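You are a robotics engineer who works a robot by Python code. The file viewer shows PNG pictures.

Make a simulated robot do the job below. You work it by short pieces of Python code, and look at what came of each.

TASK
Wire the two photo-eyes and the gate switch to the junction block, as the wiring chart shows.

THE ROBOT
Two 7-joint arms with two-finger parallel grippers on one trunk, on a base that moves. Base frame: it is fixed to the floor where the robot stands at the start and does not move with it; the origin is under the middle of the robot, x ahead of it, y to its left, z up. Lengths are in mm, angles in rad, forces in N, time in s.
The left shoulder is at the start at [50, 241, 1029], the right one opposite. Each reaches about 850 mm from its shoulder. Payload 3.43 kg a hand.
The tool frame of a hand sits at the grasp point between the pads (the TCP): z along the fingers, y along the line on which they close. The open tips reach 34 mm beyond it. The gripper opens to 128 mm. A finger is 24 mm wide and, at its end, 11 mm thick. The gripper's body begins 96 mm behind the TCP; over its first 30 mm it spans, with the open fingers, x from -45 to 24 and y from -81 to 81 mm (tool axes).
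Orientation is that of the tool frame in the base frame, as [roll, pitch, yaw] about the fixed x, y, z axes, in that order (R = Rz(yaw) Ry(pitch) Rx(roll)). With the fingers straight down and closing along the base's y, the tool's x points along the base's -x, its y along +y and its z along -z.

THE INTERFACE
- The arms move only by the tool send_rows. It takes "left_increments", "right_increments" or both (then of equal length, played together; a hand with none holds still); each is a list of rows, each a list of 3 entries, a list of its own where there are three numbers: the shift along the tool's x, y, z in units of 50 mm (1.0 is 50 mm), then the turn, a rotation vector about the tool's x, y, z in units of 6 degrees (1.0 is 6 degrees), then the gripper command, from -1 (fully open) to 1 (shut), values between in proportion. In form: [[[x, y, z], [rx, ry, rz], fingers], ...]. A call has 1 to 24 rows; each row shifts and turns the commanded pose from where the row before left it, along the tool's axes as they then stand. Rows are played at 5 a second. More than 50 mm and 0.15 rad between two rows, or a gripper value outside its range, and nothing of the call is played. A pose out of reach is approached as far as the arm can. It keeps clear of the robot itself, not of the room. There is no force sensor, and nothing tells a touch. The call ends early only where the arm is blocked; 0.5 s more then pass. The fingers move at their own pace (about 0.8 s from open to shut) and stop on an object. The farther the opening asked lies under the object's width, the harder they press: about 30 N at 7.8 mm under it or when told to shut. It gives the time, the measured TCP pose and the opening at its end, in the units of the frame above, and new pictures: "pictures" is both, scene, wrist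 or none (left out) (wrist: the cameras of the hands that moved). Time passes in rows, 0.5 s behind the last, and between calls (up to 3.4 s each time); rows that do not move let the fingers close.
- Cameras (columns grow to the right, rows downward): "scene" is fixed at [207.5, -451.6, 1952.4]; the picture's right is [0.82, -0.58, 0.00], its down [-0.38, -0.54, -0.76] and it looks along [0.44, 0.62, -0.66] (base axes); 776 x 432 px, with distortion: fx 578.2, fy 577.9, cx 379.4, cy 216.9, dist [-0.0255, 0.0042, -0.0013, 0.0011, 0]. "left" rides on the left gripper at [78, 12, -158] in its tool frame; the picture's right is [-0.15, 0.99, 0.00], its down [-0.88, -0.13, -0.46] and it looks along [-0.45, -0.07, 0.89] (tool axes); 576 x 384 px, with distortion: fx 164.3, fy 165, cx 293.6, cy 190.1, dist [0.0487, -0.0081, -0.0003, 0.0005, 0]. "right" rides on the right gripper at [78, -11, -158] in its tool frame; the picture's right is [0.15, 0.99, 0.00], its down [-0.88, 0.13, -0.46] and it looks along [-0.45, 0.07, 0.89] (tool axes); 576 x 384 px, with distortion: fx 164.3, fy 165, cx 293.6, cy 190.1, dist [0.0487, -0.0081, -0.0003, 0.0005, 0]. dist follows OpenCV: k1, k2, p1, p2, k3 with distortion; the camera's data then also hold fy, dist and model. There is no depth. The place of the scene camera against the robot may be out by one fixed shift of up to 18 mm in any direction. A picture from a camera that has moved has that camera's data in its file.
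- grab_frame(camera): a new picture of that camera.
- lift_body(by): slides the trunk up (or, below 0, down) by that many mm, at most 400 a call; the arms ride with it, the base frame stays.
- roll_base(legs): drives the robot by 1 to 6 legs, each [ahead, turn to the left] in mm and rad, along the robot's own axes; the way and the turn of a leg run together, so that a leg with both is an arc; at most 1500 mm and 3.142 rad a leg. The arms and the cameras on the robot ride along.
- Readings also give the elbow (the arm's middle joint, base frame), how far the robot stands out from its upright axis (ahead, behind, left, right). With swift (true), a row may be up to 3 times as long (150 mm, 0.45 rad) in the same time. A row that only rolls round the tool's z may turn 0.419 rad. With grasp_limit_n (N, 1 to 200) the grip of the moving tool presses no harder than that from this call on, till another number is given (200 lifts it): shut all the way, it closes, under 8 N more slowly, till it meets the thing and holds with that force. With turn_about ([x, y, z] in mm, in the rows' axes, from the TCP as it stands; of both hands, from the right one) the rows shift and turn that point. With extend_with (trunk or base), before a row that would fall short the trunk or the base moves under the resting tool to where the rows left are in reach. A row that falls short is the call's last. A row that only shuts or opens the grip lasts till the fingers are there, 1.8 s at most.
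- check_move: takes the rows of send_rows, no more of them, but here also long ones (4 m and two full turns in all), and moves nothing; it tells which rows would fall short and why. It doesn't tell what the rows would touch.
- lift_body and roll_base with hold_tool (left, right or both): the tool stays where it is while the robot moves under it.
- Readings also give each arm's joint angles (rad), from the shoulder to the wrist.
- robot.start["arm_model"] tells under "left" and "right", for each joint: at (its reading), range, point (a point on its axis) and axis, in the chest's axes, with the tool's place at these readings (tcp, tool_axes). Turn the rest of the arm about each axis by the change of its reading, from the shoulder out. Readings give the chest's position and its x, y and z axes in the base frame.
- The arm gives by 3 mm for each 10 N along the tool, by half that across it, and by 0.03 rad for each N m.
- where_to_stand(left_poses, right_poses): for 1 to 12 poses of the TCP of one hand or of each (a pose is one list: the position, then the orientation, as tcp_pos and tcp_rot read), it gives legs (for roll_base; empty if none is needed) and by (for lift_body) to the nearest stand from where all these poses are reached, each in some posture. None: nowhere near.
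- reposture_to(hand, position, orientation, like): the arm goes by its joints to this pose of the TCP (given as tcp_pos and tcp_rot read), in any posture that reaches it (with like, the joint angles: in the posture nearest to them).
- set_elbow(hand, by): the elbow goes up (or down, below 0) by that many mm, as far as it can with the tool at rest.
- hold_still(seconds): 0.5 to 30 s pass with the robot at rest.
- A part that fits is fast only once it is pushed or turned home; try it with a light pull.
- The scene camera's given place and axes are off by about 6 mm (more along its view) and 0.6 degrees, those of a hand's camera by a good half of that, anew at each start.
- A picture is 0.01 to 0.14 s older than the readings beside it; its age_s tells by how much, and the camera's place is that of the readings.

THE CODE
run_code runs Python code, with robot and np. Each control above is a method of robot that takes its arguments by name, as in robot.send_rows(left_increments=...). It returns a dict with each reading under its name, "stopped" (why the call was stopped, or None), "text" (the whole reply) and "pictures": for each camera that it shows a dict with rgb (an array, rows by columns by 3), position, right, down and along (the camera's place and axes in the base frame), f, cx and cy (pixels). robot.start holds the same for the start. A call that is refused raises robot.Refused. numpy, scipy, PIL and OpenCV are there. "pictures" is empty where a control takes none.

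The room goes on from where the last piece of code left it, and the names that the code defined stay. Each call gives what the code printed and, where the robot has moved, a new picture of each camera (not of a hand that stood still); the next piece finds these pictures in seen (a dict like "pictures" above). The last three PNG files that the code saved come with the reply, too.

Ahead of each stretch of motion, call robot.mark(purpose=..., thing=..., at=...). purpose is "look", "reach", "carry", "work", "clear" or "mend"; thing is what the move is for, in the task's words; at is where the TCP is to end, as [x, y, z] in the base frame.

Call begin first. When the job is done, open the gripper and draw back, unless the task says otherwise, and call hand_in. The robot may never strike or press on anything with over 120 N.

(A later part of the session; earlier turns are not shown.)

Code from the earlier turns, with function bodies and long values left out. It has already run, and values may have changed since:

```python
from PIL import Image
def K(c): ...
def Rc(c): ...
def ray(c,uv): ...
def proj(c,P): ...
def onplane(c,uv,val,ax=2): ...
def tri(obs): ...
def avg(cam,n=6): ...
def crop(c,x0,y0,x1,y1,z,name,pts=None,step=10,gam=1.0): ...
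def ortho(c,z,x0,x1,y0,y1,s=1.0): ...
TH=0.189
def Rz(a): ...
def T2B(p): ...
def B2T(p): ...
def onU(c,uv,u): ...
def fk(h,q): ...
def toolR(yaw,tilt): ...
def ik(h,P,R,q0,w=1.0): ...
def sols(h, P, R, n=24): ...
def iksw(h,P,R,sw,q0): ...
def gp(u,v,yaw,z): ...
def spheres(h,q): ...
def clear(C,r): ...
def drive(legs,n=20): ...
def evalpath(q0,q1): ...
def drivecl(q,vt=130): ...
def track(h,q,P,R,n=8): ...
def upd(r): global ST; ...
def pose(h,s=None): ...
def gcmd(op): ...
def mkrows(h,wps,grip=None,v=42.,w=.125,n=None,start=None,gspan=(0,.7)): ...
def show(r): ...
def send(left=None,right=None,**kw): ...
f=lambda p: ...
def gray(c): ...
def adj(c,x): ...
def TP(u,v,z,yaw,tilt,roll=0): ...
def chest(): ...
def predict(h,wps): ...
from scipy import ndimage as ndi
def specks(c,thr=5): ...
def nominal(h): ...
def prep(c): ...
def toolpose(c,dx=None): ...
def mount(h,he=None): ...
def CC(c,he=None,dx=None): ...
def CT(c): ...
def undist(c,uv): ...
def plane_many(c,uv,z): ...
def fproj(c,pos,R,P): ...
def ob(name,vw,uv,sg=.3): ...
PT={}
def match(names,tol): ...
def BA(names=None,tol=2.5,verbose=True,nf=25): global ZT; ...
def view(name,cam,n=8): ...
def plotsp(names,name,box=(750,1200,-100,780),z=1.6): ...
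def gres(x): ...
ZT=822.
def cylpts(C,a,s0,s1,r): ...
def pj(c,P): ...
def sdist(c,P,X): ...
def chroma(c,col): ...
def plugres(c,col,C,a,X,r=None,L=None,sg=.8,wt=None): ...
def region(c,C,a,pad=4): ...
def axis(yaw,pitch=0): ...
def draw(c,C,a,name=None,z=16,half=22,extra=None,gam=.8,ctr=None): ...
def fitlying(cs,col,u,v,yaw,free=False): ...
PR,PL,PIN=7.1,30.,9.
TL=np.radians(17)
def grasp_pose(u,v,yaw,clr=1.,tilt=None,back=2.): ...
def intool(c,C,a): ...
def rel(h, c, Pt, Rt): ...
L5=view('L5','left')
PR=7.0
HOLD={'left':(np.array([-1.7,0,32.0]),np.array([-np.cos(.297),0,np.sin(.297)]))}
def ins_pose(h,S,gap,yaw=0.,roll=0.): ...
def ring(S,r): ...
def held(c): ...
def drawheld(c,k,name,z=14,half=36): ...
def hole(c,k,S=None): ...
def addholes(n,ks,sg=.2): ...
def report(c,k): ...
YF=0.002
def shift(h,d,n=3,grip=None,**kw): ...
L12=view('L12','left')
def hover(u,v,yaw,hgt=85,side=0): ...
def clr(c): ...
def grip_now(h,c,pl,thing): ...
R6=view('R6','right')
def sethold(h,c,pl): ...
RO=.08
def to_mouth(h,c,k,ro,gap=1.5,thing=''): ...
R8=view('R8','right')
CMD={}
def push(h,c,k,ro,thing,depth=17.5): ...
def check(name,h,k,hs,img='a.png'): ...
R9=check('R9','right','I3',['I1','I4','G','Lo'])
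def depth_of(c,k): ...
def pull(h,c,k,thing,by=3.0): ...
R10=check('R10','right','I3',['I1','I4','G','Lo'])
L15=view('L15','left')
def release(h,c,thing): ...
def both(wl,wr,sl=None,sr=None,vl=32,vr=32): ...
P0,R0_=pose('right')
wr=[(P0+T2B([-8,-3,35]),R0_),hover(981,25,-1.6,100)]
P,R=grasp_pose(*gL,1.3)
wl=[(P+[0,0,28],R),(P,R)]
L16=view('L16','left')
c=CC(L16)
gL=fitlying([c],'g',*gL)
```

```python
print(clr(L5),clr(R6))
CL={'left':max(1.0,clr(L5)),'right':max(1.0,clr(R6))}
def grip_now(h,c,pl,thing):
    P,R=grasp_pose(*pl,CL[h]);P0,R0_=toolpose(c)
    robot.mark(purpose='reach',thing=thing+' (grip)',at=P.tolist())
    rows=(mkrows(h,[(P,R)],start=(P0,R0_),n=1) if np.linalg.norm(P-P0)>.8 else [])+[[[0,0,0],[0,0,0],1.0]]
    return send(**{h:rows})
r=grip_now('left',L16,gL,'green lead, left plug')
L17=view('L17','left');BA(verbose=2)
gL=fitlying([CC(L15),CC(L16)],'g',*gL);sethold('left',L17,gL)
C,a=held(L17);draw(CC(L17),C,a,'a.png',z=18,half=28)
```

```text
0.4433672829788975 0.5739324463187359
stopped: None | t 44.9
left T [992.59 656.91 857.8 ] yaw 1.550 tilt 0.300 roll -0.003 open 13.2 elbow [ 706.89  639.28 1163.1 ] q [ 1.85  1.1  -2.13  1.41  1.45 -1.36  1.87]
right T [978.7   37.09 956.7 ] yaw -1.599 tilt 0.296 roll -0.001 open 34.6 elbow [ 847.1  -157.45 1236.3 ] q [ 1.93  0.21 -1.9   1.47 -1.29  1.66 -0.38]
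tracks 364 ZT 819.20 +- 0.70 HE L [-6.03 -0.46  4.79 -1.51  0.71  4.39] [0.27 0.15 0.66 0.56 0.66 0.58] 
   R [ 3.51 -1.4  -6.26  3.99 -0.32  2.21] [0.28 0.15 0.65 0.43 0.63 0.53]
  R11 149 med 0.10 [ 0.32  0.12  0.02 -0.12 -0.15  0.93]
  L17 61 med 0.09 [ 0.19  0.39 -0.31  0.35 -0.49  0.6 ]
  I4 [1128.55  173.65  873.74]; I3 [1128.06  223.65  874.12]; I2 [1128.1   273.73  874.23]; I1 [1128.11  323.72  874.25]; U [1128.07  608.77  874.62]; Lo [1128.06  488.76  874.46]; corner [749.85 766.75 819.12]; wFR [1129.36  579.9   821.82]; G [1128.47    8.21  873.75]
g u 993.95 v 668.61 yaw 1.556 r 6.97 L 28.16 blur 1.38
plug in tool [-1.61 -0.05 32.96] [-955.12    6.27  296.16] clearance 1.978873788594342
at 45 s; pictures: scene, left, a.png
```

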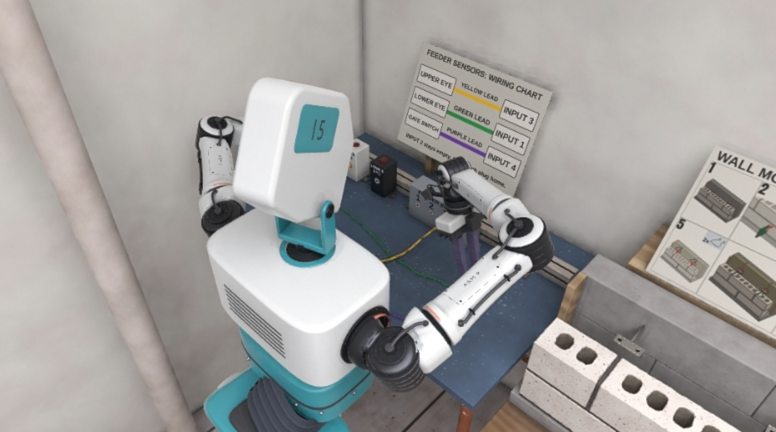

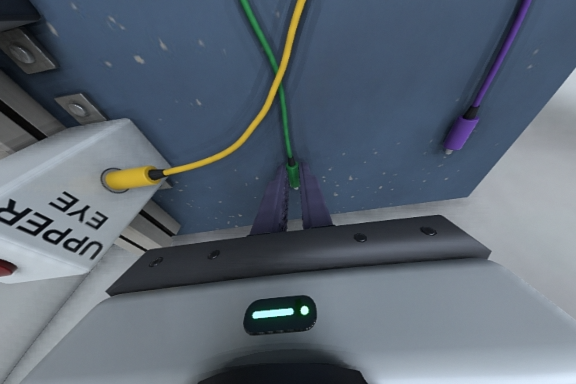

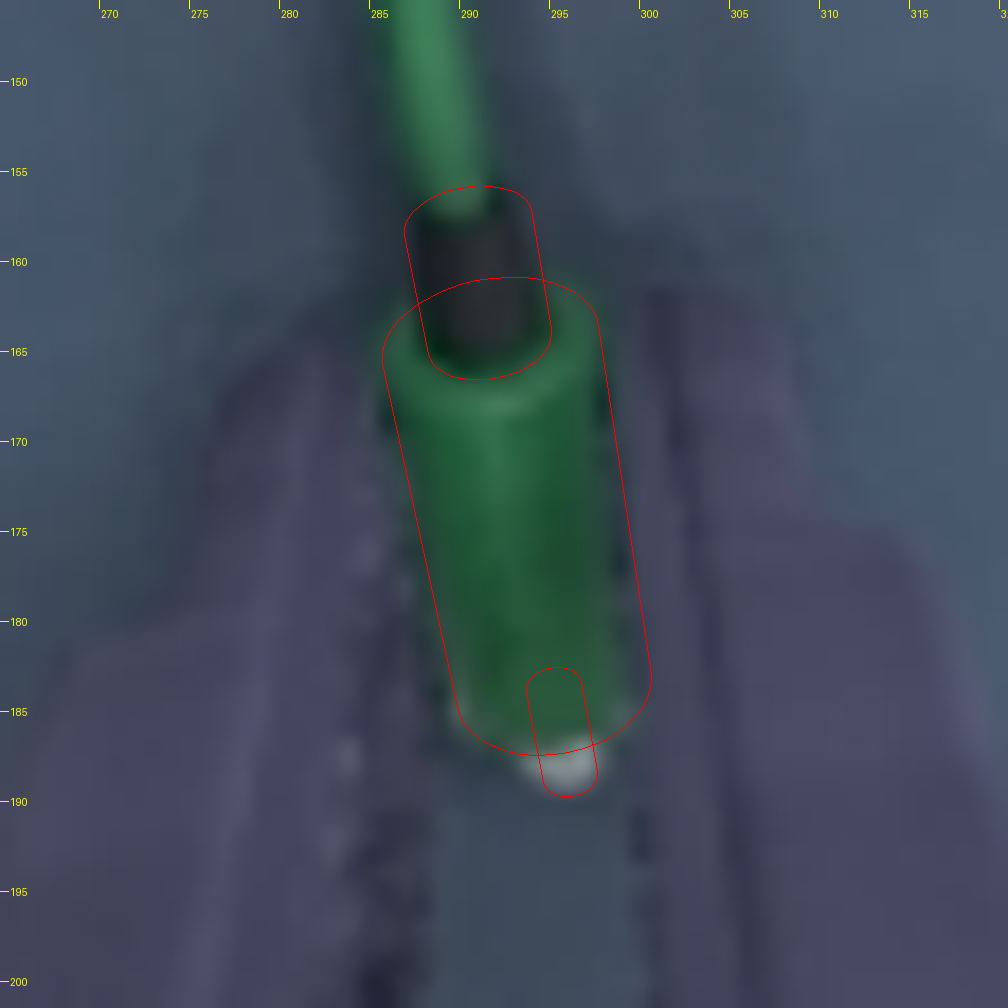

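```python
P,R=ins_pose('left',PT['Lo'],12,YF);P0,R0_=toolpose(L17)
w=[(P0+T2B([-15,-8,35]),TP(0,0,0,1.4,TL)[1]),TP(950,580,935,.8,TL),TP(1005,500,928,.2,TL),(P+T2B([-12,0,2]),R),(P,R)]
predict('left',w)
robot.mark(purpose='carry',thing='green lead, left plug to the LOWER EYE socket',at=P.tolist())
rows=mkrows('left',w,start=(P0,R0_),v=26);print(len(rows))
r=send(left=rows)
L18=check('L18','left','Lo',['Lo','I1','I2'])
```

```text
pred [ 1.95  1.19 -2.11  1.55  1.42 -1.44  1.76] 0.0 elbow [ 679.28  652.4  1169.91]
  pred [ 2.09  1.34 -2.06  1.92  1.39 -1.48  1.36] 0.0 elbow [ 634.83  668.56 1166.25]
  pred [ 2.01  1.15 -2.04  1.84  1.49 -1.27  0.88] 0.0 elbow [ 685.25  647.68 1182.2 ]
  pred [ 1.89  0.99 -2.01  1.57  1.58 -1.14  0.58] 0.0 elbow [ 732.73  620.21 1180.47]
  pred [ 1.87  0.95 -2.01  1.51  1.6  -1.13  0.55] 0.0 elbow [ 741.81  613.61 1179.83]
16
stopped: None | t 48.6
left T [1081.47  489.74  905.3 ] yaw 0.010 tilt 0.298 roll -0.007 open 13.2 elbow [ 742.17  612.37 1178.9 ] q [ 1.86  0.95 -2.    1.5   1.6  -1.13  0.55]
right T [978.93  37.25 956.3 ] yaw -1.599 tilt 0.296 roll -0.001 open 34.6 elbow [ 845.16 -155.35 1238.4 ] q [ 1.94  0.21 -1.92  1.47 -1.28  1.64 -0.38]
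L18 Lo [297.41 194.51] [ 0.26 -0.19] 0.86
L18 I1 [181.1  209.08] [-0.04 -0.07] 0.88
L18 I2 [146.31 213.52] [-0.17  0.02] 0.85
tracks 366 ZT 819.25 +- 0.70 HE L [-6.06 -0.43  4.77 -1.32  0.84  4.4 ] [0.26 0.14 0.66 0.49 0.62 0.53] 
   R [ 3.51 -1.43 -6.27  3.92 -0.38  2.2 ] [0.28 0.15 0.65 0.42 0.62 0.53]
  L17 61 med 0.09 [ 0.2   0.39 -0.32  0.34 -0.46  0.62]
  L18 73 med 0.11 [-0.15 -0.05  0.08 -0.46  0.14  0.12]
  I4 [1128.45  173.64  873.87]; I3 [1128.05  223.62  874.19]; I2 [1128.12  273.64  874.28]; I1 [1128.11  323.68  874.3 ]; U [1128.07  608.77  874.67]; Lo [1128.06  488.78  874.5 ]; corner [749.9  766.76 819.11]; wFR [1129.39  579.92  821.79]; G [1128.44    8.23  873.79]
tip - socket (u,v,z): [-11.31   0.11  -0.14] axis [999.98   6.54  -0.98]
at 49 s; pictures: scene, left, a.png
```

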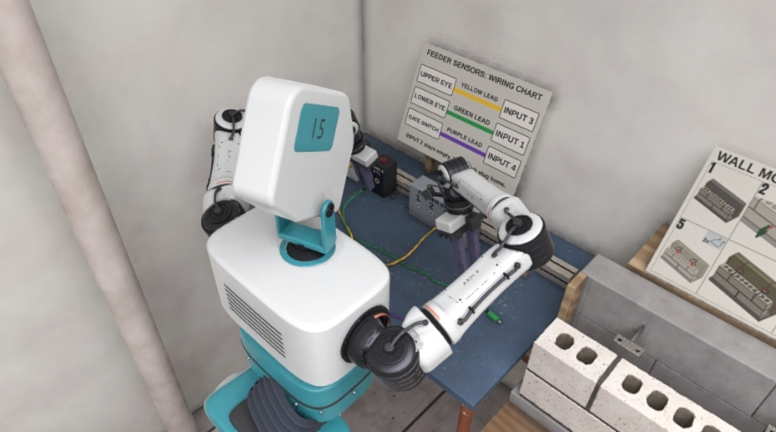

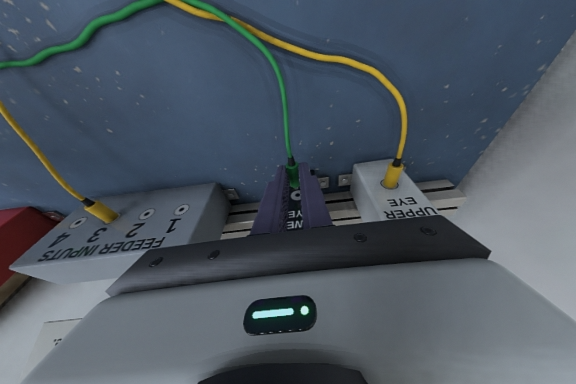

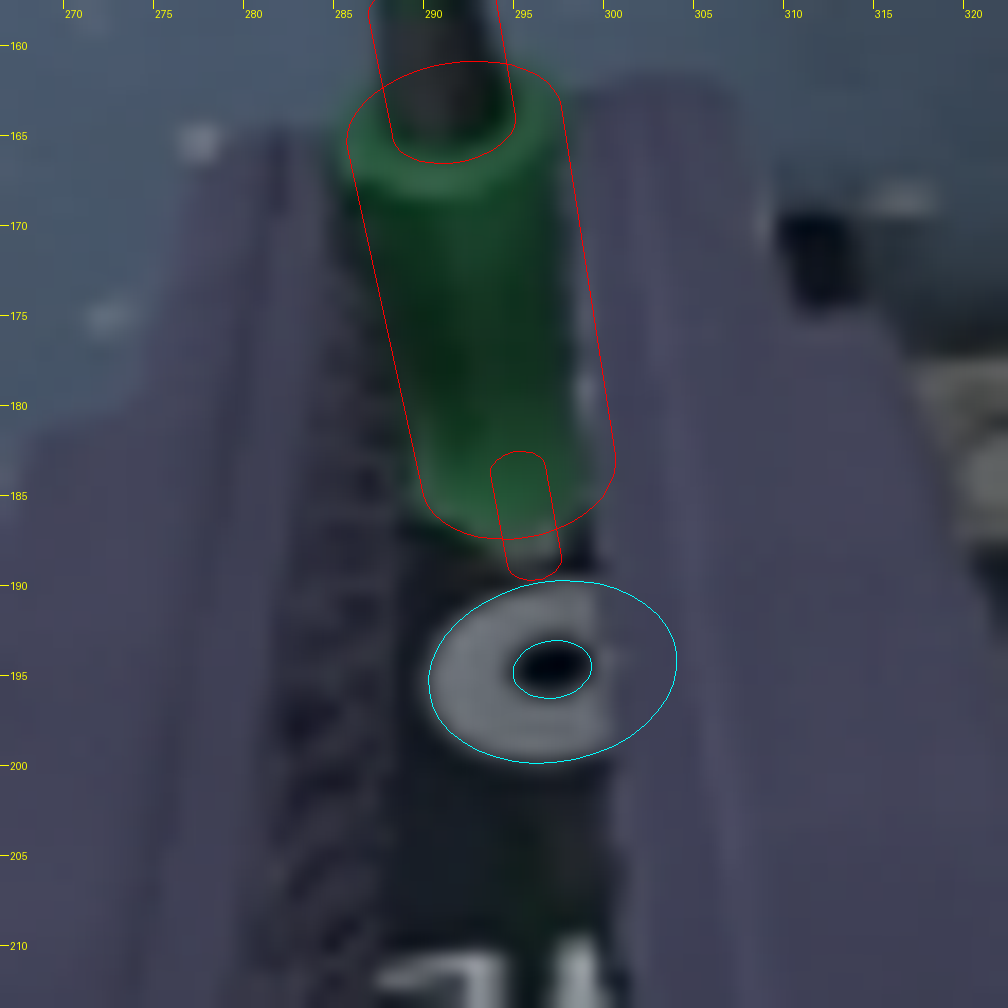

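```python
DZ={'left':-.4,'right':-.8}
def push(h,c,k,ro,thing,depth=17.5):
    S=PT[k]+[0,0,DZ[h]]
    P0,_=ins_pose(h,S,3.0,YF,ro);P1,R=ins_pose(h,S,-1.0,YF,ro);P,_=ins_pose(h,S,-depth,YF,ro)
    robot.mark(purpose='work',thing=thing,at=ins_pose(h,S,-10.3,YF,ro)[0].tolist())
    if depth_of(c,k)<-5: rows=mkrows(h,[(P0,R)],start=toolpose(c),n=2)+[[(R.T@(P1-P0)/50).tolist(),[0,0,0],1.0]]
    else: rows=mkrows(h,[(P1,R)],start=toolpose(c),n=1)
    rows+=[[(R.T@(P-P1)/4/50).tolist(),[0,0,0],1.0]]*4
    CMD[h]=depth;return send(**{h:rows})
r=push('left',L18,'Lo',0,'push the green plug home in the LOWER EYE socket')
L19=check('L19','left','Lo',['I1','I2'])
```

```text
stopped: None | t 50.2
left T [1104.47  487.58  905.6 ] yaw -0.003 tilt 0.280 roll 0.006 open 13.2 elbow [ 763.1   595.13 1176.6 ] q [ 1.82  0.87 -1.97  1.36  1.64 -1.16  0.48]
right T [977.75  37.47 957.9 ] yaw -1.599 tilt 0.296 roll 0.001 open 34.6 elbow [ 845.16 -155.35 1238.4 ] q [ 1.94  0.21 -1.92  1.47 -1.28  1.64 -0.38]
L19 I1 [169.95 200.9 ] [-0.06 -0.03] 0.86
L19 I2 [132.41 206.18] [-0.01 -0.07] 0.83
tracks 368 ZT 819.33 +- 0.70 HE L [-6.02 -0.37  4.74 -1.17  0.7   4.39] [0.26 0.13 0.66 0.45 0.6  0.51] 
   R [ 3.53 -1.46 -6.31  3.87 -0.46  2.2 ] [0.28 0.15 0.65 0.42 0.62 0.53]
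  L18 74 med 0.11 [-0.14 -0.13  0.14 -0.35  0.2   0.14]
  L19 73 med 0.10 [-0.11  0.94 -0.55 -0.36 -0.51  0.2 ]
  I4 [1128.35  173.61  874.01]; I3 [1127.99  223.57  874.3 ]; I2 [1128.06  273.59  874.38]; I1 [1128.06  323.62  874.39]; U [1128.05  608.74  874.74]; Lo [1128.03  488.73  874.57]; corner [749.9  766.72 819.16]; wFR [1129.38  579.88  821.87]; G [1128.39    8.22  873.85]
tip - socket (u,v,z): [10.86  0.01 -1.29] axis [999.82  -0.64 -19.14]
at 50 s; pictures: scene, left, a.png
```

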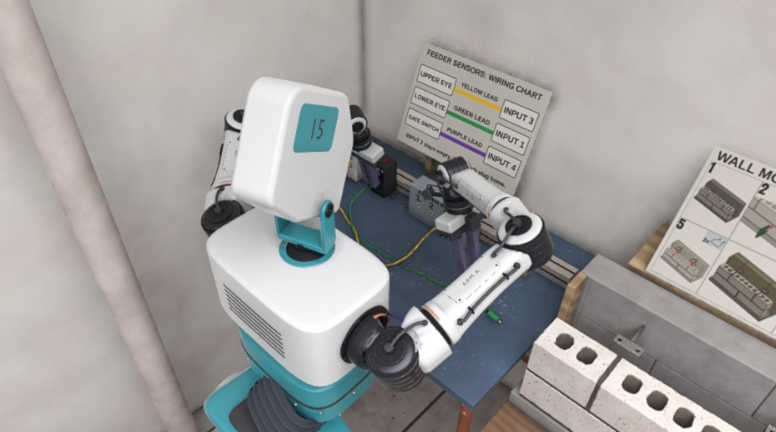

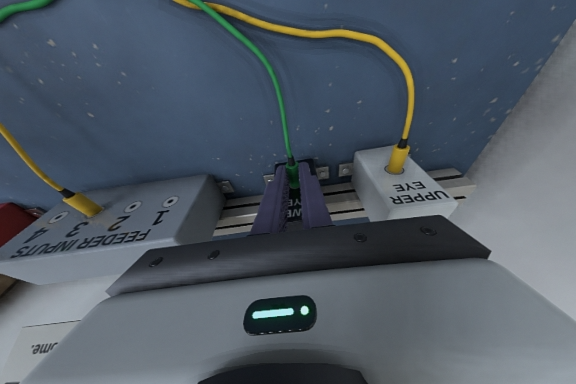

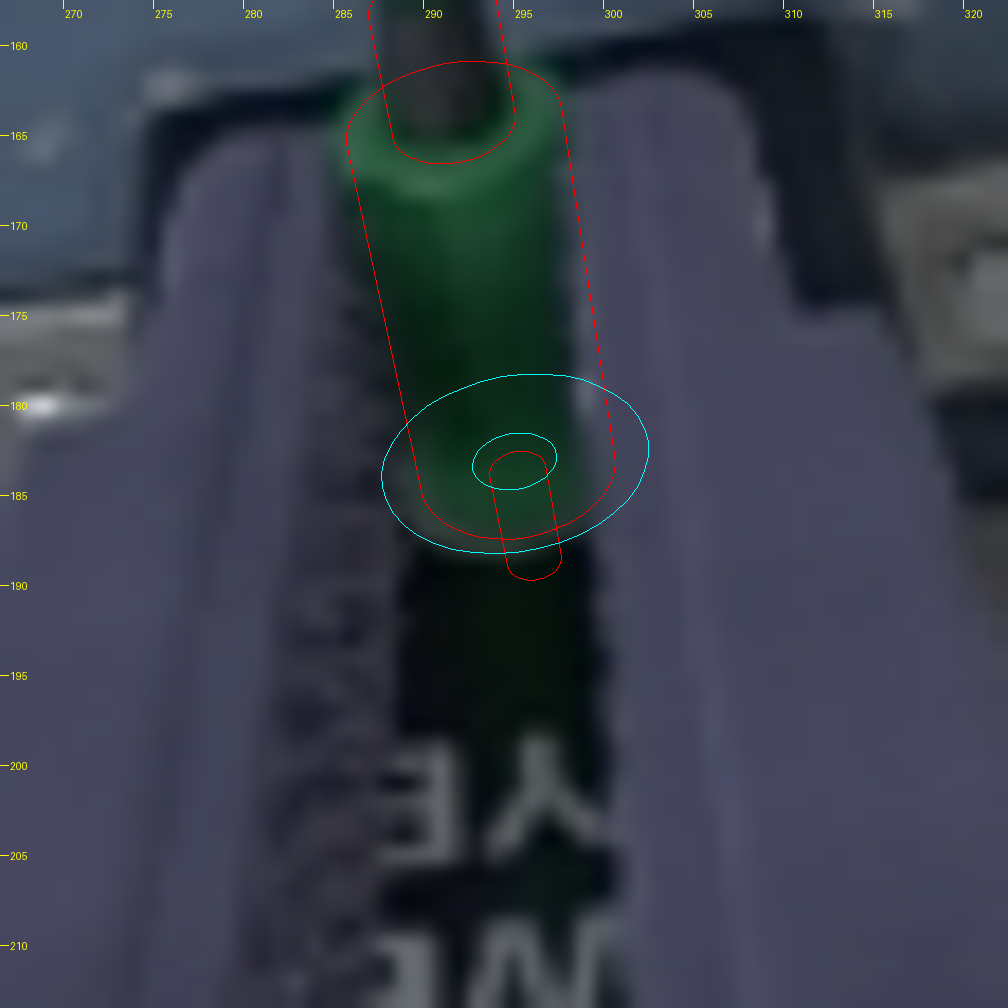

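```python
DZ={'left':-1.1,'right':-1.0}
r=pull('left',L19,'Lo','light pull on the green plug in the LOWER EYE',3.8)
L20=check('L20','left','Lo',['I1','I2'])
R12=view('R12','right');BA(verbose=False)
def findplug(c,col,u,v,rad=90):
    cc=CC(c);ch=ndi.gaussian_filter(chroma(c,col),1.0);m=ndi.grey_opening(ch,size=(5,5))
    Y,X=np.mgrid[0:384,0:576];uv=np.c_[X.ravel(),Y.ravel()].astype(float)[::1];P=plane_many(cc,uv,ZT+PR)@Rz(-TH).T
    ok=(np.hypot(P[:,0]-u,P[:,1]-v)<rad).reshape(384,576);m=np.where(ok,m,-99);lb,_=ndi.label(m>.6*m.max());k=lb.ravel()[m.argmax()];Q=P[(lb==k).ravel(),:2]
    w_,vec=np.linalg.eigh(np.cov(Q.T));return Q.mean(0),np.arctan2(vec[1,1],vec[0,1])
p,a=findplug(R12,'g',980,-40);print(p,a)
gR=fitlying([CC(R12)],'g',p[0],p[1],-1.57)
crop(R12,150,0,450,230,4,'b.png',step=20);draw(CC(R12),T2B([gR[0],gR[1],ZT+PR]),axis(gR[2]),'c.png',z=16,half=20)
```

```text
stopped: None | t 51.0
left T [1102.59  487.33  904.6 ] yaw -0.002 tilt 0.306 roll 0.007 open 13.2 elbow [ 756.75  601.84 1176.9 ] q [ 1.83  0.9  -1.97  1.41  1.61 -1.13  0.51]
right T [979.43  36.13 957.  ] yaw -1.599 tilt 0.296 roll -0.001 open 34.6 elbow [ 845.16 -155.35 1238.4 ] q [ 1.94  0.21 -1.92  1.47 -1.28  1.64 -0.38]
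L20 I1 [169.9  201.15] [-0.09 -0.02] 0.86
L20 I2 [132.35 206.47] [ 0.   -0.07] 0.84
tracks 368 ZT 819.31 +- 0.70 HE L [-5.99 -0.35  4.72 -1.17  0.63  4.41] [0.26 0.13 0.66 0.43 0.59 0.5 ] 
   R [ 3.54 -1.47 -6.31  3.88 -0.46  2.2 ] [0.28 0.15 0.65 0.42 0.61 0.53]
  L19 73 med 0.10 [-0.1   0.88 -0.58 -0.32 -0.52  0.22]
  L20 67 med 0.10 [-0.02  0.91  0.51 -0.23 -0.11 -0.11]
  I4 [1128.3   173.59  874.01]; I3 [1127.95  223.54  874.29]; I2 [1128.02  273.57  874.37]; I1 [1128.03  323.58  874.38]; U [1128.03  608.7   874.73]; Lo [1128.01  488.69  874.56]; corner [749.88 766.68 819.16]; wFR [1129.35  579.83  821.88]; G [1128.38    8.19  873.82]
tip - socket (u,v,z): [10.75 -0.01 -1.08] axis [999.98  -0.67   6.7 ]
[977.46 -63.38] 1.5150921682200524
g u 977.86 v -60.20 yaw -1.736 r 7.13 L 27.56 blur 1.25
at 51 s; pictures: scene, a.png, b.png, c.png
```

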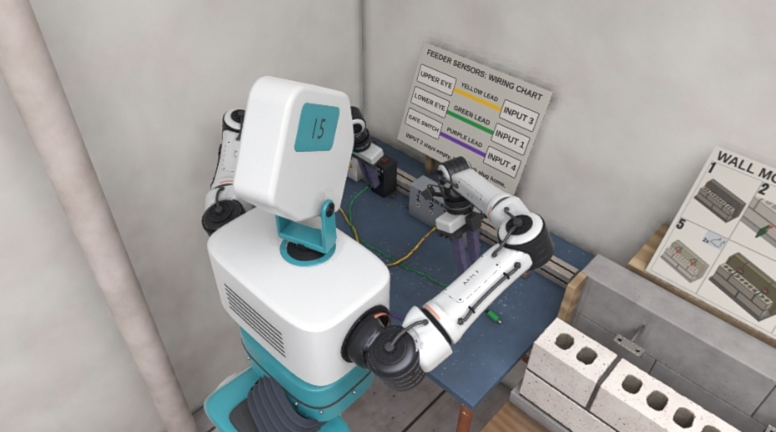

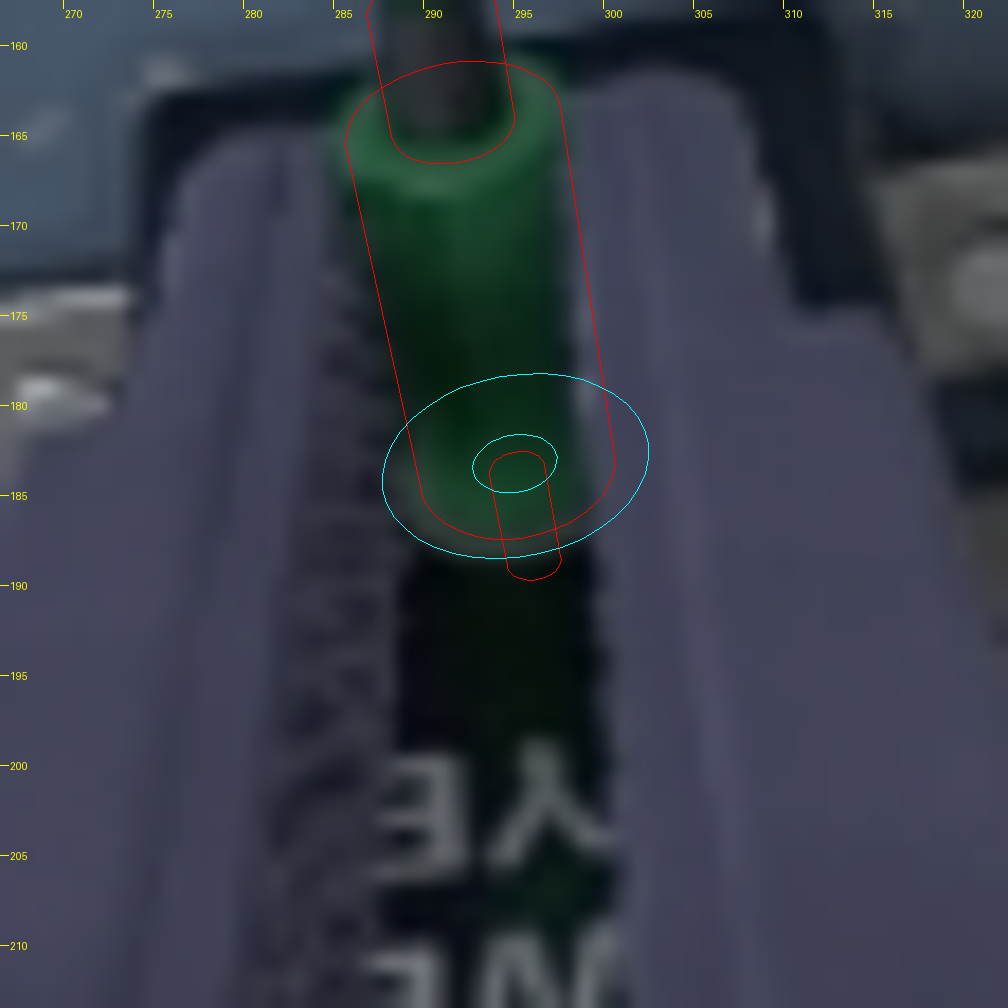

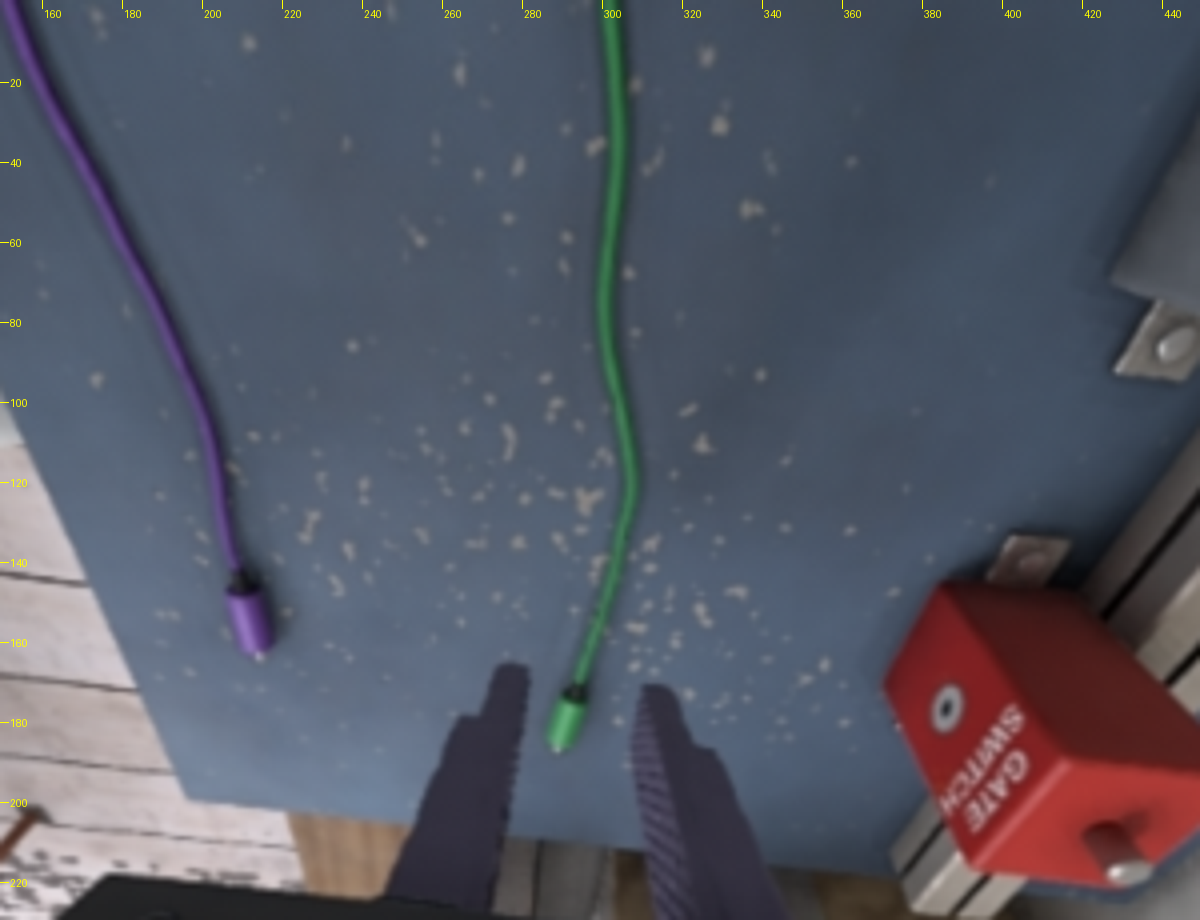

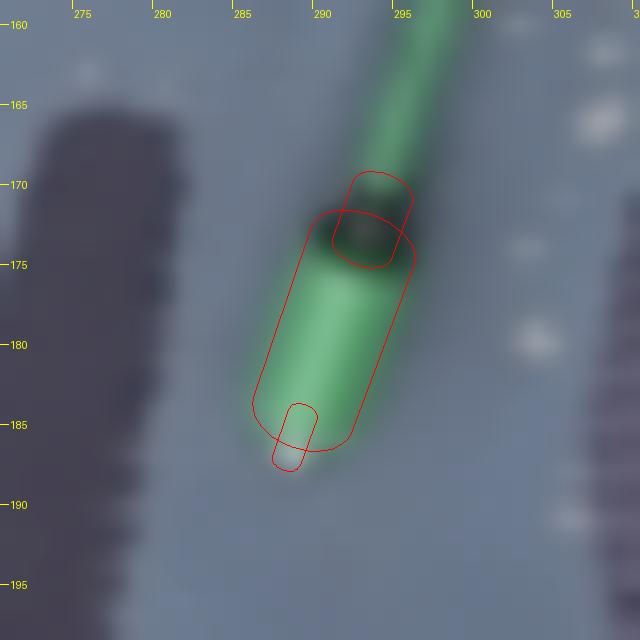

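```python
pL=fitlying([CC(L15),CC(L16)],'p',824,649,1.58)
r=release('left',L20,'green plug in the LOWER EYE')
P0,R0_=pose('left')
wl=[(P0+T2B([-8,0,38]),R0_),hover(*pL,100,8)];predict('left',wl)
P,R=grasp_pose(*gR,.6);wr=[(P+[0,0,28],R),(P,R)];predict('right',wr)
robot.mark(purpose='reach',thing='green lead, right plug (right hand); left hand draws back above the purple left plug',at=P.tolist())
r=both(wl,wr,sr=toolpose(R12),vr=22)
L21=view('L21','left');R13=view('R13','right');BA(verbose=False,tol=3,nf=6);BA(verbose=2)
c=CC(R13);gR=fitlying([c],'g',*gR);draw(c,T2B([gR[0],gR[1],ZT+PR]),axis(gR[2]),'a.png',z=14,half=36)
print(intool(R13,T2B([gR[0],gR[1],ZT+PR]),axis(gR[2])),'tip clearance',clr(R13))
```

```text
p u 821.91 v 649.39 yaw 1.580 r 7.31 L 28.78 blur 1.35
stopped: None | t 51.9
left T [1098.39  488.23  905.  ] yaw -0.000 tilt 0.301 roll 0.002 open 34.0 elbow [ 755.11  601.24 1175.  ] q [ 1.83  0.9  -1.97  1.42  1.61 -1.14  0.51]
right T [979.68  38.53 957.3 ] yaw -1.599 tilt 0.296 roll -0.001 open 34.6 elbow [ 845.16 -155.35 1238.4 ] q [ 1.94  0.21 -1.92  1.47 -1.28  1.64 -0.38]
  pred [ 1.9   0.92 -1.95  1.46  1.63 -1.22  0.51] 0.0 elbow [ 745.54  607.86 1189.9 ]
  pred [ 2.14  1.63 -1.95  2.08  1.36 -1.88  1.97] 0.0 elbow [ 557.46  680.82 1125.63]
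  pred [ 1.86  0.42 -2.04  1.6  -1.4   1.51 -0.31] 0.0 elbow [ 838.51 -220.99 1205.66]
  pred [ 1.81  0.41 -2.07  1.59 -1.43  1.46 -0.3 ] 0.0 elbow [ 843.06 -217.83 1191.62]
15 8 every row is in reach
stopped: None | t 55.4
left T [828.55 637.08 957.1 ] yaw 1.587 tilt 0.298 roll -0.007 open 34.0 elbow [ 557.36  680.4  1122.8 ] q [ 2.2   1.63 -1.98  2.08  1.36 -1.89  1.97]
right T [978.88 -48.17 855.8 ] yaw -1.738 tilt 0.293 roll 0.001 open 34.6 elbow [ 840.71 -222.82 1187.5 ] q [ 1.81  0.42 -2.05  1.59 -1.44  1.48 -0.29]
tracks 387 ZT 819.34 +- 0.69 HE L [-5.96 -0.35  4.69 -1.08  0.58  4.52] [0.25 0.12 0.65 0.4  0.55 0.47] 
   R [ 3.56 -1.41 -6.29  3.97 -0.33  2.35] [0.27 0.14 0.65 0.39 0.57 0.49]
  L21 47 med 0.12 [ 0.63  0.04  0.6   0.03 -0.61 -0.83]
  R13 149 med 0.10 [ 0.36 -0.44 -0.21 -0.66  0.22 -0.85]
  I4 [1128.2   173.6   874.01]; I3 [1127.85  223.54  874.31]; I2 [1127.93  273.57  874.4 ]; I1 [1127.95  323.57  874.4 ]; U [1127.97  608.68  874.75]; Lo [1127.95  488.67  874.57]; corner [749.91 766.63 819.22]; wFR [1129.29  579.81  821.92]; G [1128.27    8.2   873.8 ]
g u 977.63 v -60.82 yaw -1.720 r 7.13 L 27.12 blur 1.23
(array([-2.98,  1.26, 31.7 ]), array([-0.96,  0.02,  0.29])) tip clearance 0.45392644718072006
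at 55 s; pictures: scene, right, left, a.png
```

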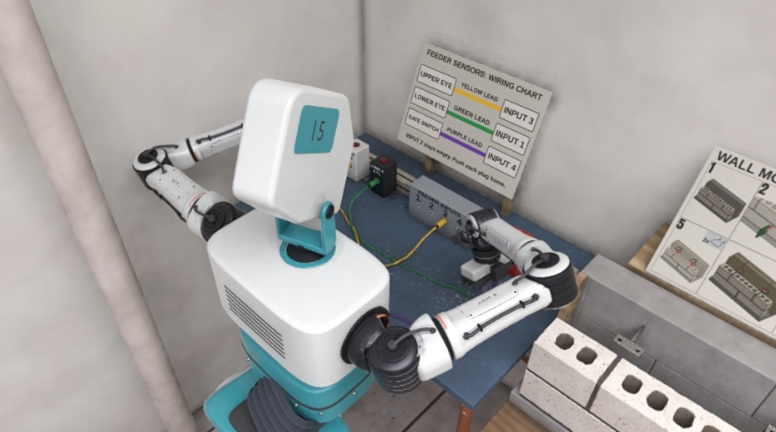

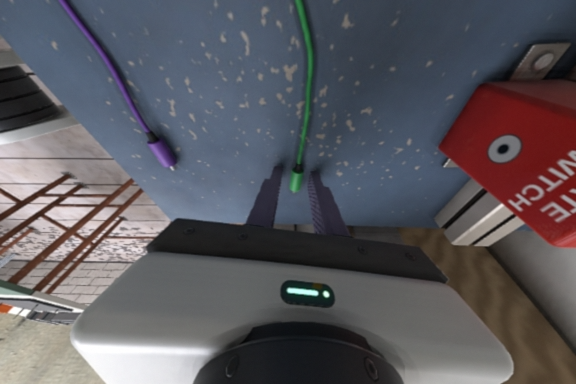

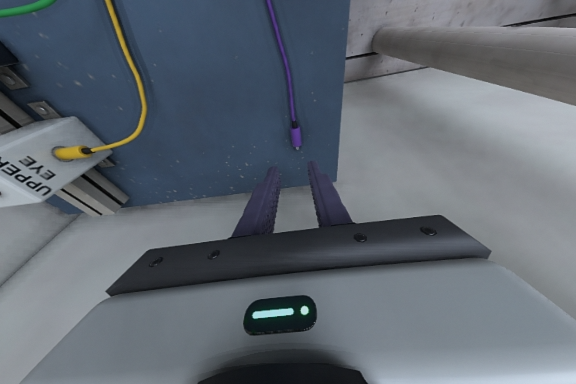

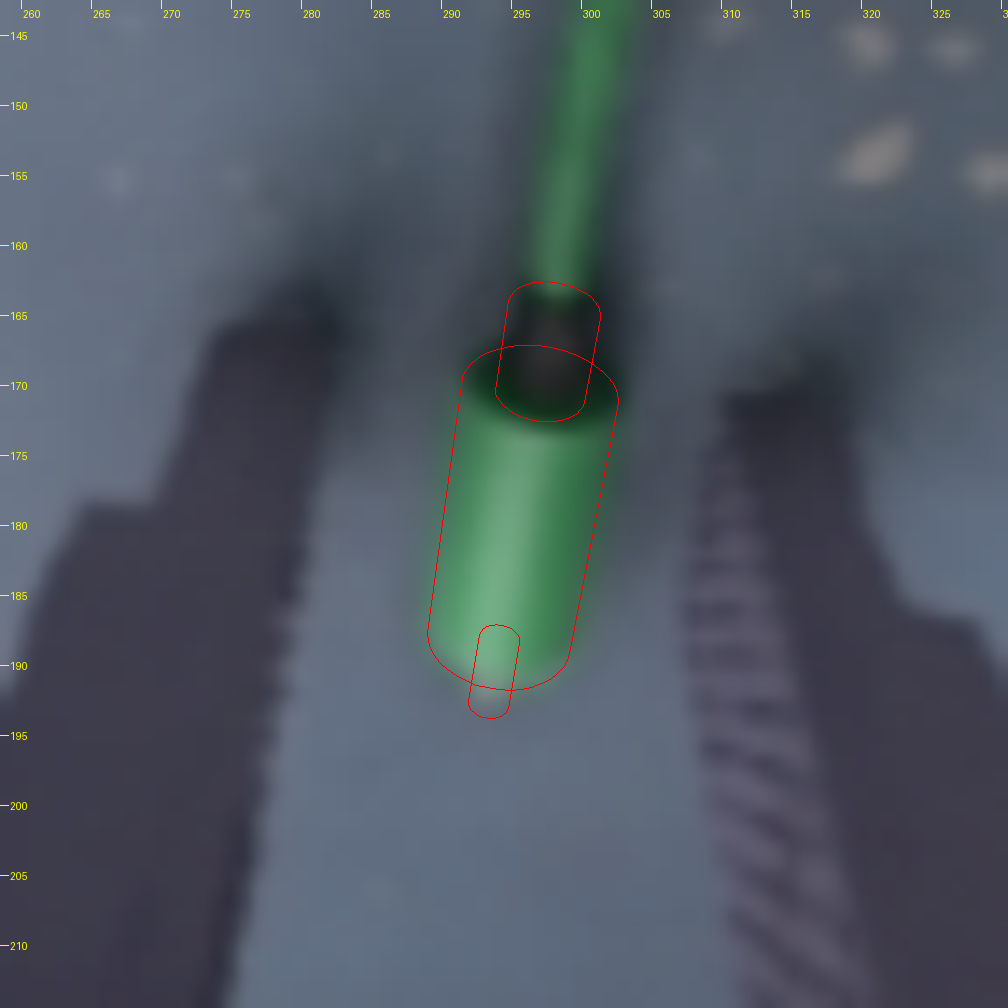

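```python
robot.mark(purpose='reach',thing='green lead, right plug (grip)',at=toolpose(R13)[0].tolist())
r=send(right=[[[0,0,0],[0,0,0],1.0]])
R14=view('R14','right');BA(verbose=2)
gR=fitlying([CC(R12),CC(R13)],'g',*gR);sethold('right',R14,gR)
C,a=held(R14);draw(CC(R14),C,a,'a.png',z=18,half=28)
for ro in(.3,.38,.45):
    w=[ins_pose('right',PT['I1'],14,YF,ro),ins_pose('right',PT['I1'],-18,YF,ro)];predict('right',w)
    print(ro,robot.check_move(right_increments=mkrows('right',w))['text'])
```

```text
stopped: None | t 56.1
left T [828.45 636.59 957.  ] yaw 1.584 tilt 0.300 roll -0.006 open 34.0 elbow [ 557.82  680.72 1119.7 ] q [ 2.19  1.63 -1.98  2.08  1.36 -1.89  1.97]
right T [978.55 -47.8  855.6 ] yaw -1.738 tilt 0.293 roll 0.001 open 13.5 elbow [ 840.71 -222.82 1187.5 ] q [ 1.81  0.42 -2.05  1.59 -1.44  1.48 -0.29]
tracks 399 ZT 819.35 +- 0.69 HE L [-5.95 -0.36  4.7  -1.1   0.56  4.54] [0.25 0.12 0.65 0.4  0.55 0.46] 
   R [ 3.56 -1.37 -6.25  4.04 -0.38  2.43] [0.26 0.13 0.64 0.38 0.55 0.47]
  R13 158 med 0.09 [ 0.31 -0.37 -0.19 -0.54  0.16 -0.78]
  R14 161 med 0.09 [ 0.33 -0.37 -0.21 -0.69  0.47 -0.48]
  I4 [1128.19  173.63  874.01]; I3 [1127.83  223.57  874.32]; I2 [1127.91  273.6   874.41]; I1 [1127.94  323.58  874.4 ]; U [1127.97  608.67  874.75]; Lo [1127.95  488.67  874.57]; corner [749.97 766.58 819.26]; wFR [1129.29  579.79  821.94]; G [1128.23    8.26  873.8 ]
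g u 977.61 v -60.95 yaw -1.724 r 7.17 L 26.35 blur 1.23
plug in tool [-3.54  1.69 31.68] [-957.05   14.4   289.58] clearance 0.2782347553524005
  pred [ 1.63 -0.28 -1.75  0.79 -1.52  1.08 -1.99] 0.0 elbow [ 847.68   -4.5  1142.95]
  pred [ 1.57 -0.4  -1.63  0.47 -1.57  1.13 -2.21] 0.7 elbow [ 833.04   29.93 1125.53]
0.3 right hand would fall short: row 15, 16 (row 15: the arm would meet the robot's body; short by 4.0 mm and 0.017 rad; no clear posture reaches the last pose from here; it does with the base 100.0 mm ahead and 0.0 to the left; it does with the tool turned by [0.209, -0.157, 0.0] rad about the base axes; with extend_with the robot looks for a place from which the rows are in reach)
  pred [ 1.62 -0.2  -1.73  0.9  -1.54  1.   -1.95] 0.0 elbow [ 855.41  -28.09 1139.93]
  pred [ 1.58 -0.3  -1.69  0.63 -1.48  1.03 -2.15] 0.0 elbow [ 846.17    0.55 1128.84]
0.38 every row is in reach
  pred [ 1.61 -0.14 -1.73  0.98 -1.55  0.93 -1.92] 0.0 elbow [ 860.13  -46.84 1135.71]
  pred [ 1.57 -0.22 -1.68  0.74 -1.49  0.96 -2.11] 0.0 elbow [ 853.8   -21.78 1125.3 ]
0.45 every row is in reach
at 56 s; pictures: scene, right, a.png
```

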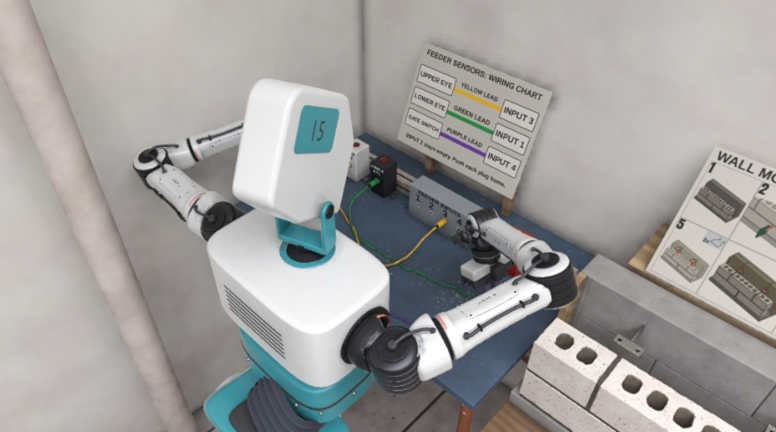

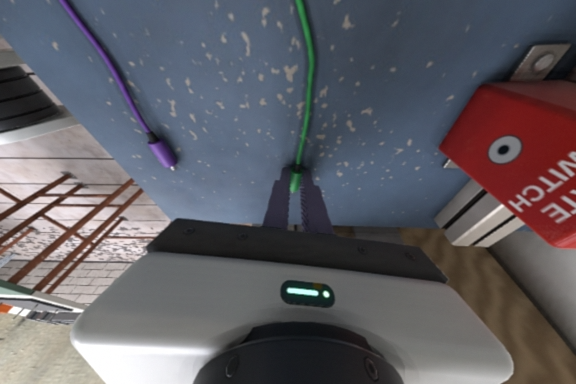

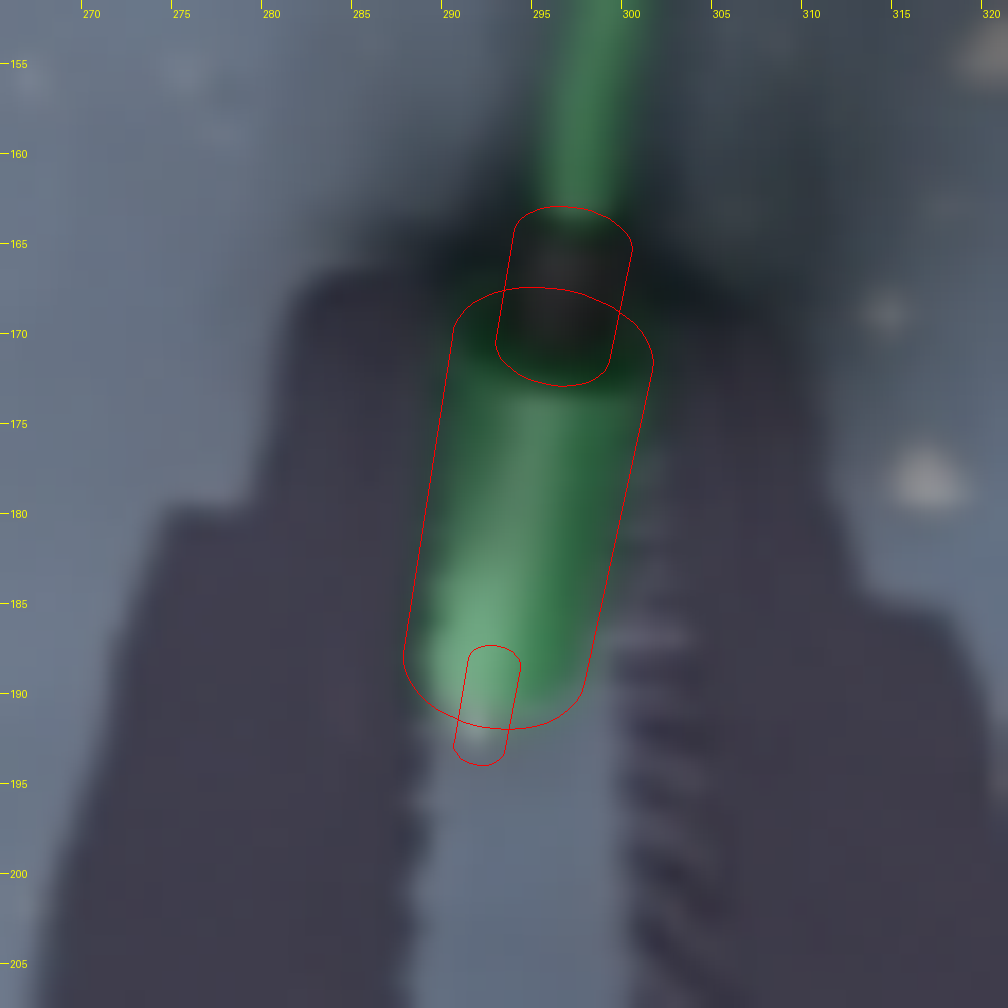

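```python
def trim(h):
    C,a=HOLD[h];up=np.array([-a[2],0,a[0]]);HOLD[h]=(C+up*1.0+[0,-.45 if h=='right' else 0,0],a);print(HOLD[h])
trim('right');DZ={'left':0,'right':0}
RO=.44
P,R=ins_pose('right',PT['I1'],12,YF,RO);P0,R0_=toolpose(R14)
w=[(P0+T2B([0,6,38]),TP(0,0,0,-1.5,TL)[1]),TP(990,70,940,-.8,TL,.1),TP(1015,200,950,-.25,TL,.3),TP(1045,290,925,-.03,TL,RO),(P+T2B([-10,0,1]),R),(P,R)]
robot.mark(purpose='carry',thing='green lead, right plug to INPUT 1',at=P.tolist())
rows=mkrows('right',w,start=(P0,R0_),v=30);t=robot.check_move(right_increments=rows)['text'];print(len(rows),t)
assert t=='every row is in reach'
r=send(right=rows)
R15=check('R15','right','I1',['I2','I4','G'])
```

```text
(array([-3.83, -0.45, 30.72]), array([-0.96,  0.  ,  0.29]))
19 every row is in reach
stopped: None | t 60.4
left T [830.02 636.8  955.7 ] yaw 1.584 tilt 0.302 roll -0.006 open 34.0 elbow [ 558.23  679.11 1123.6 ] q [ 2.19  1.63 -1.99  2.08  1.36 -1.89  1.97]
right T [1080.07  313.16  898.2 ] yaw -0.128 tilt 0.267 roll 0.440 open 13.5 elbow [ 859.28  -43.21 1133.4 ] q [ 1.59 -0.15 -1.7   0.95 -1.58  0.95 -1.93]
R15 I2 [256.6  206.81] [ 0.32 -0.82] 0.83
R15 I4 [165.22 227.53] [ 2.42 -0.64] 0.72
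R15 G none
tracks 399 ZT 820.19 +- 0.60 HE L [-6.22 -0.31  3.94 -0.97  0.66  4.6 ] [0.23 0.12 0.57 0.39 0.54 0.45] 
   R [ 3.3  -1.43 -7.11  3.94 -0.17  2.37] [0.25 0.13 0.56 0.37 0.52 0.46]
  R14 161 med 0.09 [ 0.33 -0.36 -0.27 -0.71  0.51 -0.49]
  R15 55 med 0.11 [ 0.49 -1.08  0.69  0.4   0.23  0.46]
  I4 [1128.12  173.7   874.88]; I3 [1127.78  223.62  875.16]; I2 [1127.84  273.7   875.27]; I1 [1127.89  323.63  875.24]; U [1127.92  608.68  875.58]; Lo [1127.9   488.71  875.4 ]; corner [749.96 766.71 820.02]; wFR [1129.25  579.81  822.77]; G [1128.21    8.33  874.64]
tip - socket (u,v,z): [-11.21   0.23  -1.72] axis [1000.      0.05    2.51]
at 60 s; pictures: scene, right, a.png
```

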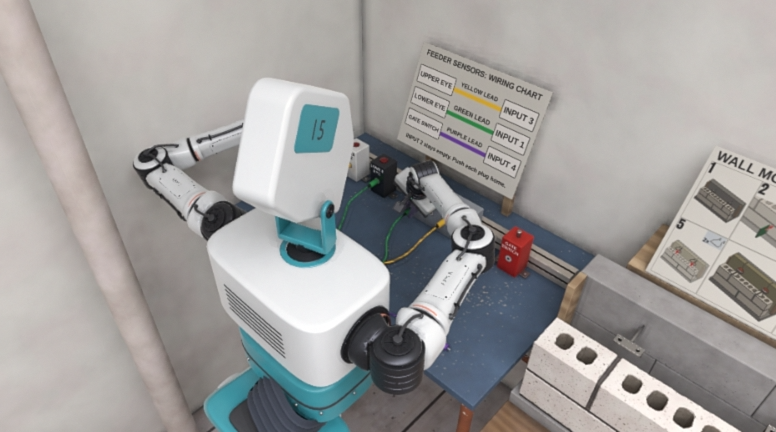

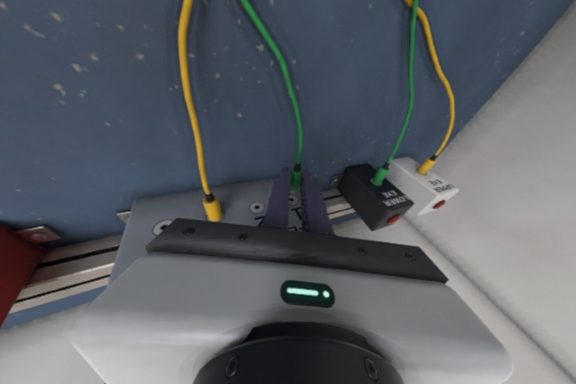

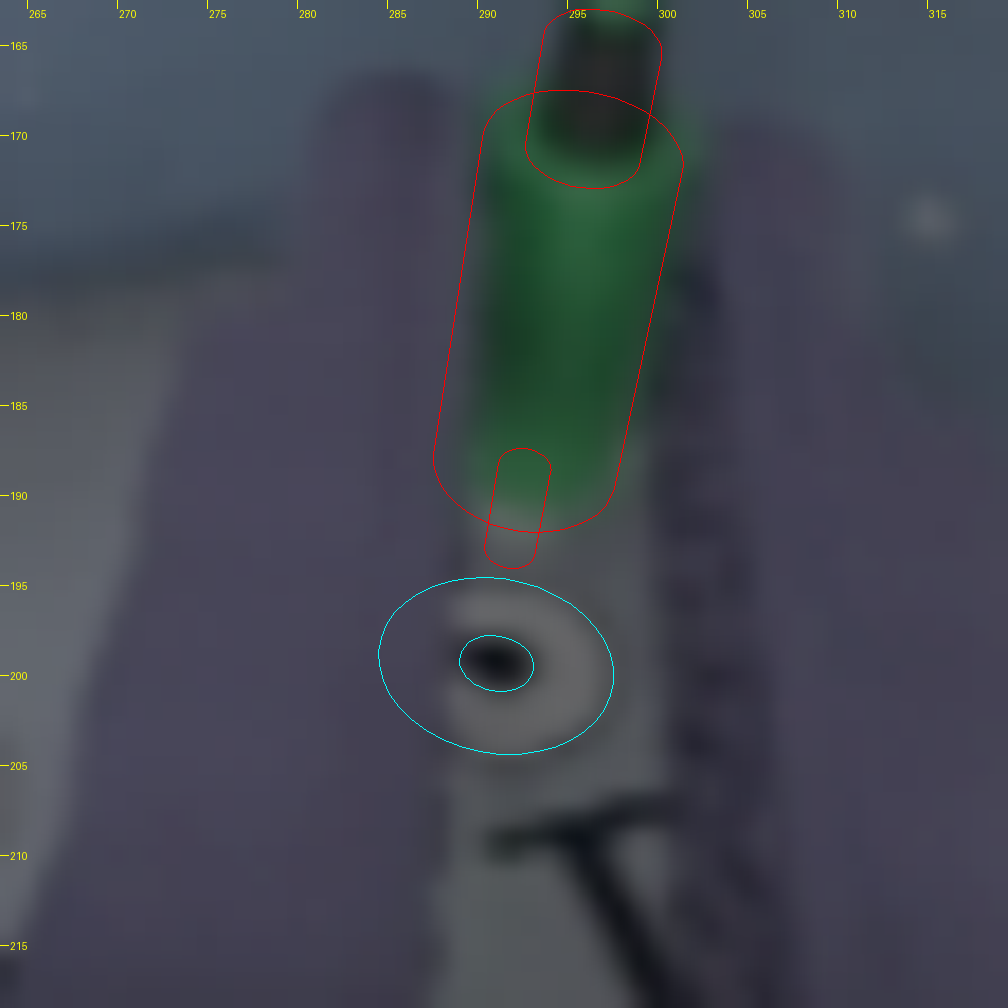

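```python
def home_in_tool(c,k):
    P,R=toolpose(c);return R.T@(PT[k]-(PL/2+PIN-10.3)*axis(YF)-P)
def table_h(c,C):  # height of tool point C above table
    P,R=toolpose(c);return (P+R@C)[2]-ZT
REF={}
for n,cg,ch,k in(('yL',L5,L12,'U'),('gL',L17,L20,'Lo'),('yR',R6,R10,'I3')):
    C=home_in_tool(ch,k);REF[n]=(C,table_h(cg,C));print(n,C,'height at grasp',table_h(cg,C),'clr',clr(cg))
I=Image.new('RGB',(1400,700))
def held_from(h,cg,Cref,href,dx=0):
    P,R=toolpose(cg);up=R.T@[0,0,1.];a=np.array([up[2],0,-up[0]]);a/=np.linalg.norm(a)
    C=Cref+np.array([up[0],0,up[2]])*(href-table_h(cg,Cref))+a*dx;HOLD[h]=(C,a);print('hold',C,a)
HOLD['right']=(REF['yR'][0],HOLD['right'][1]);I.paste(drawheld(R8,'I3',None,z=14,half=25),(0,0))
held_from('right',R14,*REF['yR'],dx=0);I.paste(drawheld(R15,'I1',None,z=14,half=25),(700,0));I.save('a.png');report(R15,'I1')
```

```text
yL [-2.06 -0.05 29.57] height at grasp 7.871970177661979 clr -0.5187586265878963
gL [-1.75 -0.05 30.82] height at grasp 8.087766708048775 clr 0.9724971729606295
yR [-2.1  -0.32 29.57] height at grasp 7.9008511066099345 clr -0.44596928820408266
hold [-2.16 -0.32 29.39] [-0.96  0.    0.29]
tip - socket (u,v,z): [-13.2    0.01  -0.96] axis [1000.      0.07    2.49]
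at 60 s; pictures: a.png
```

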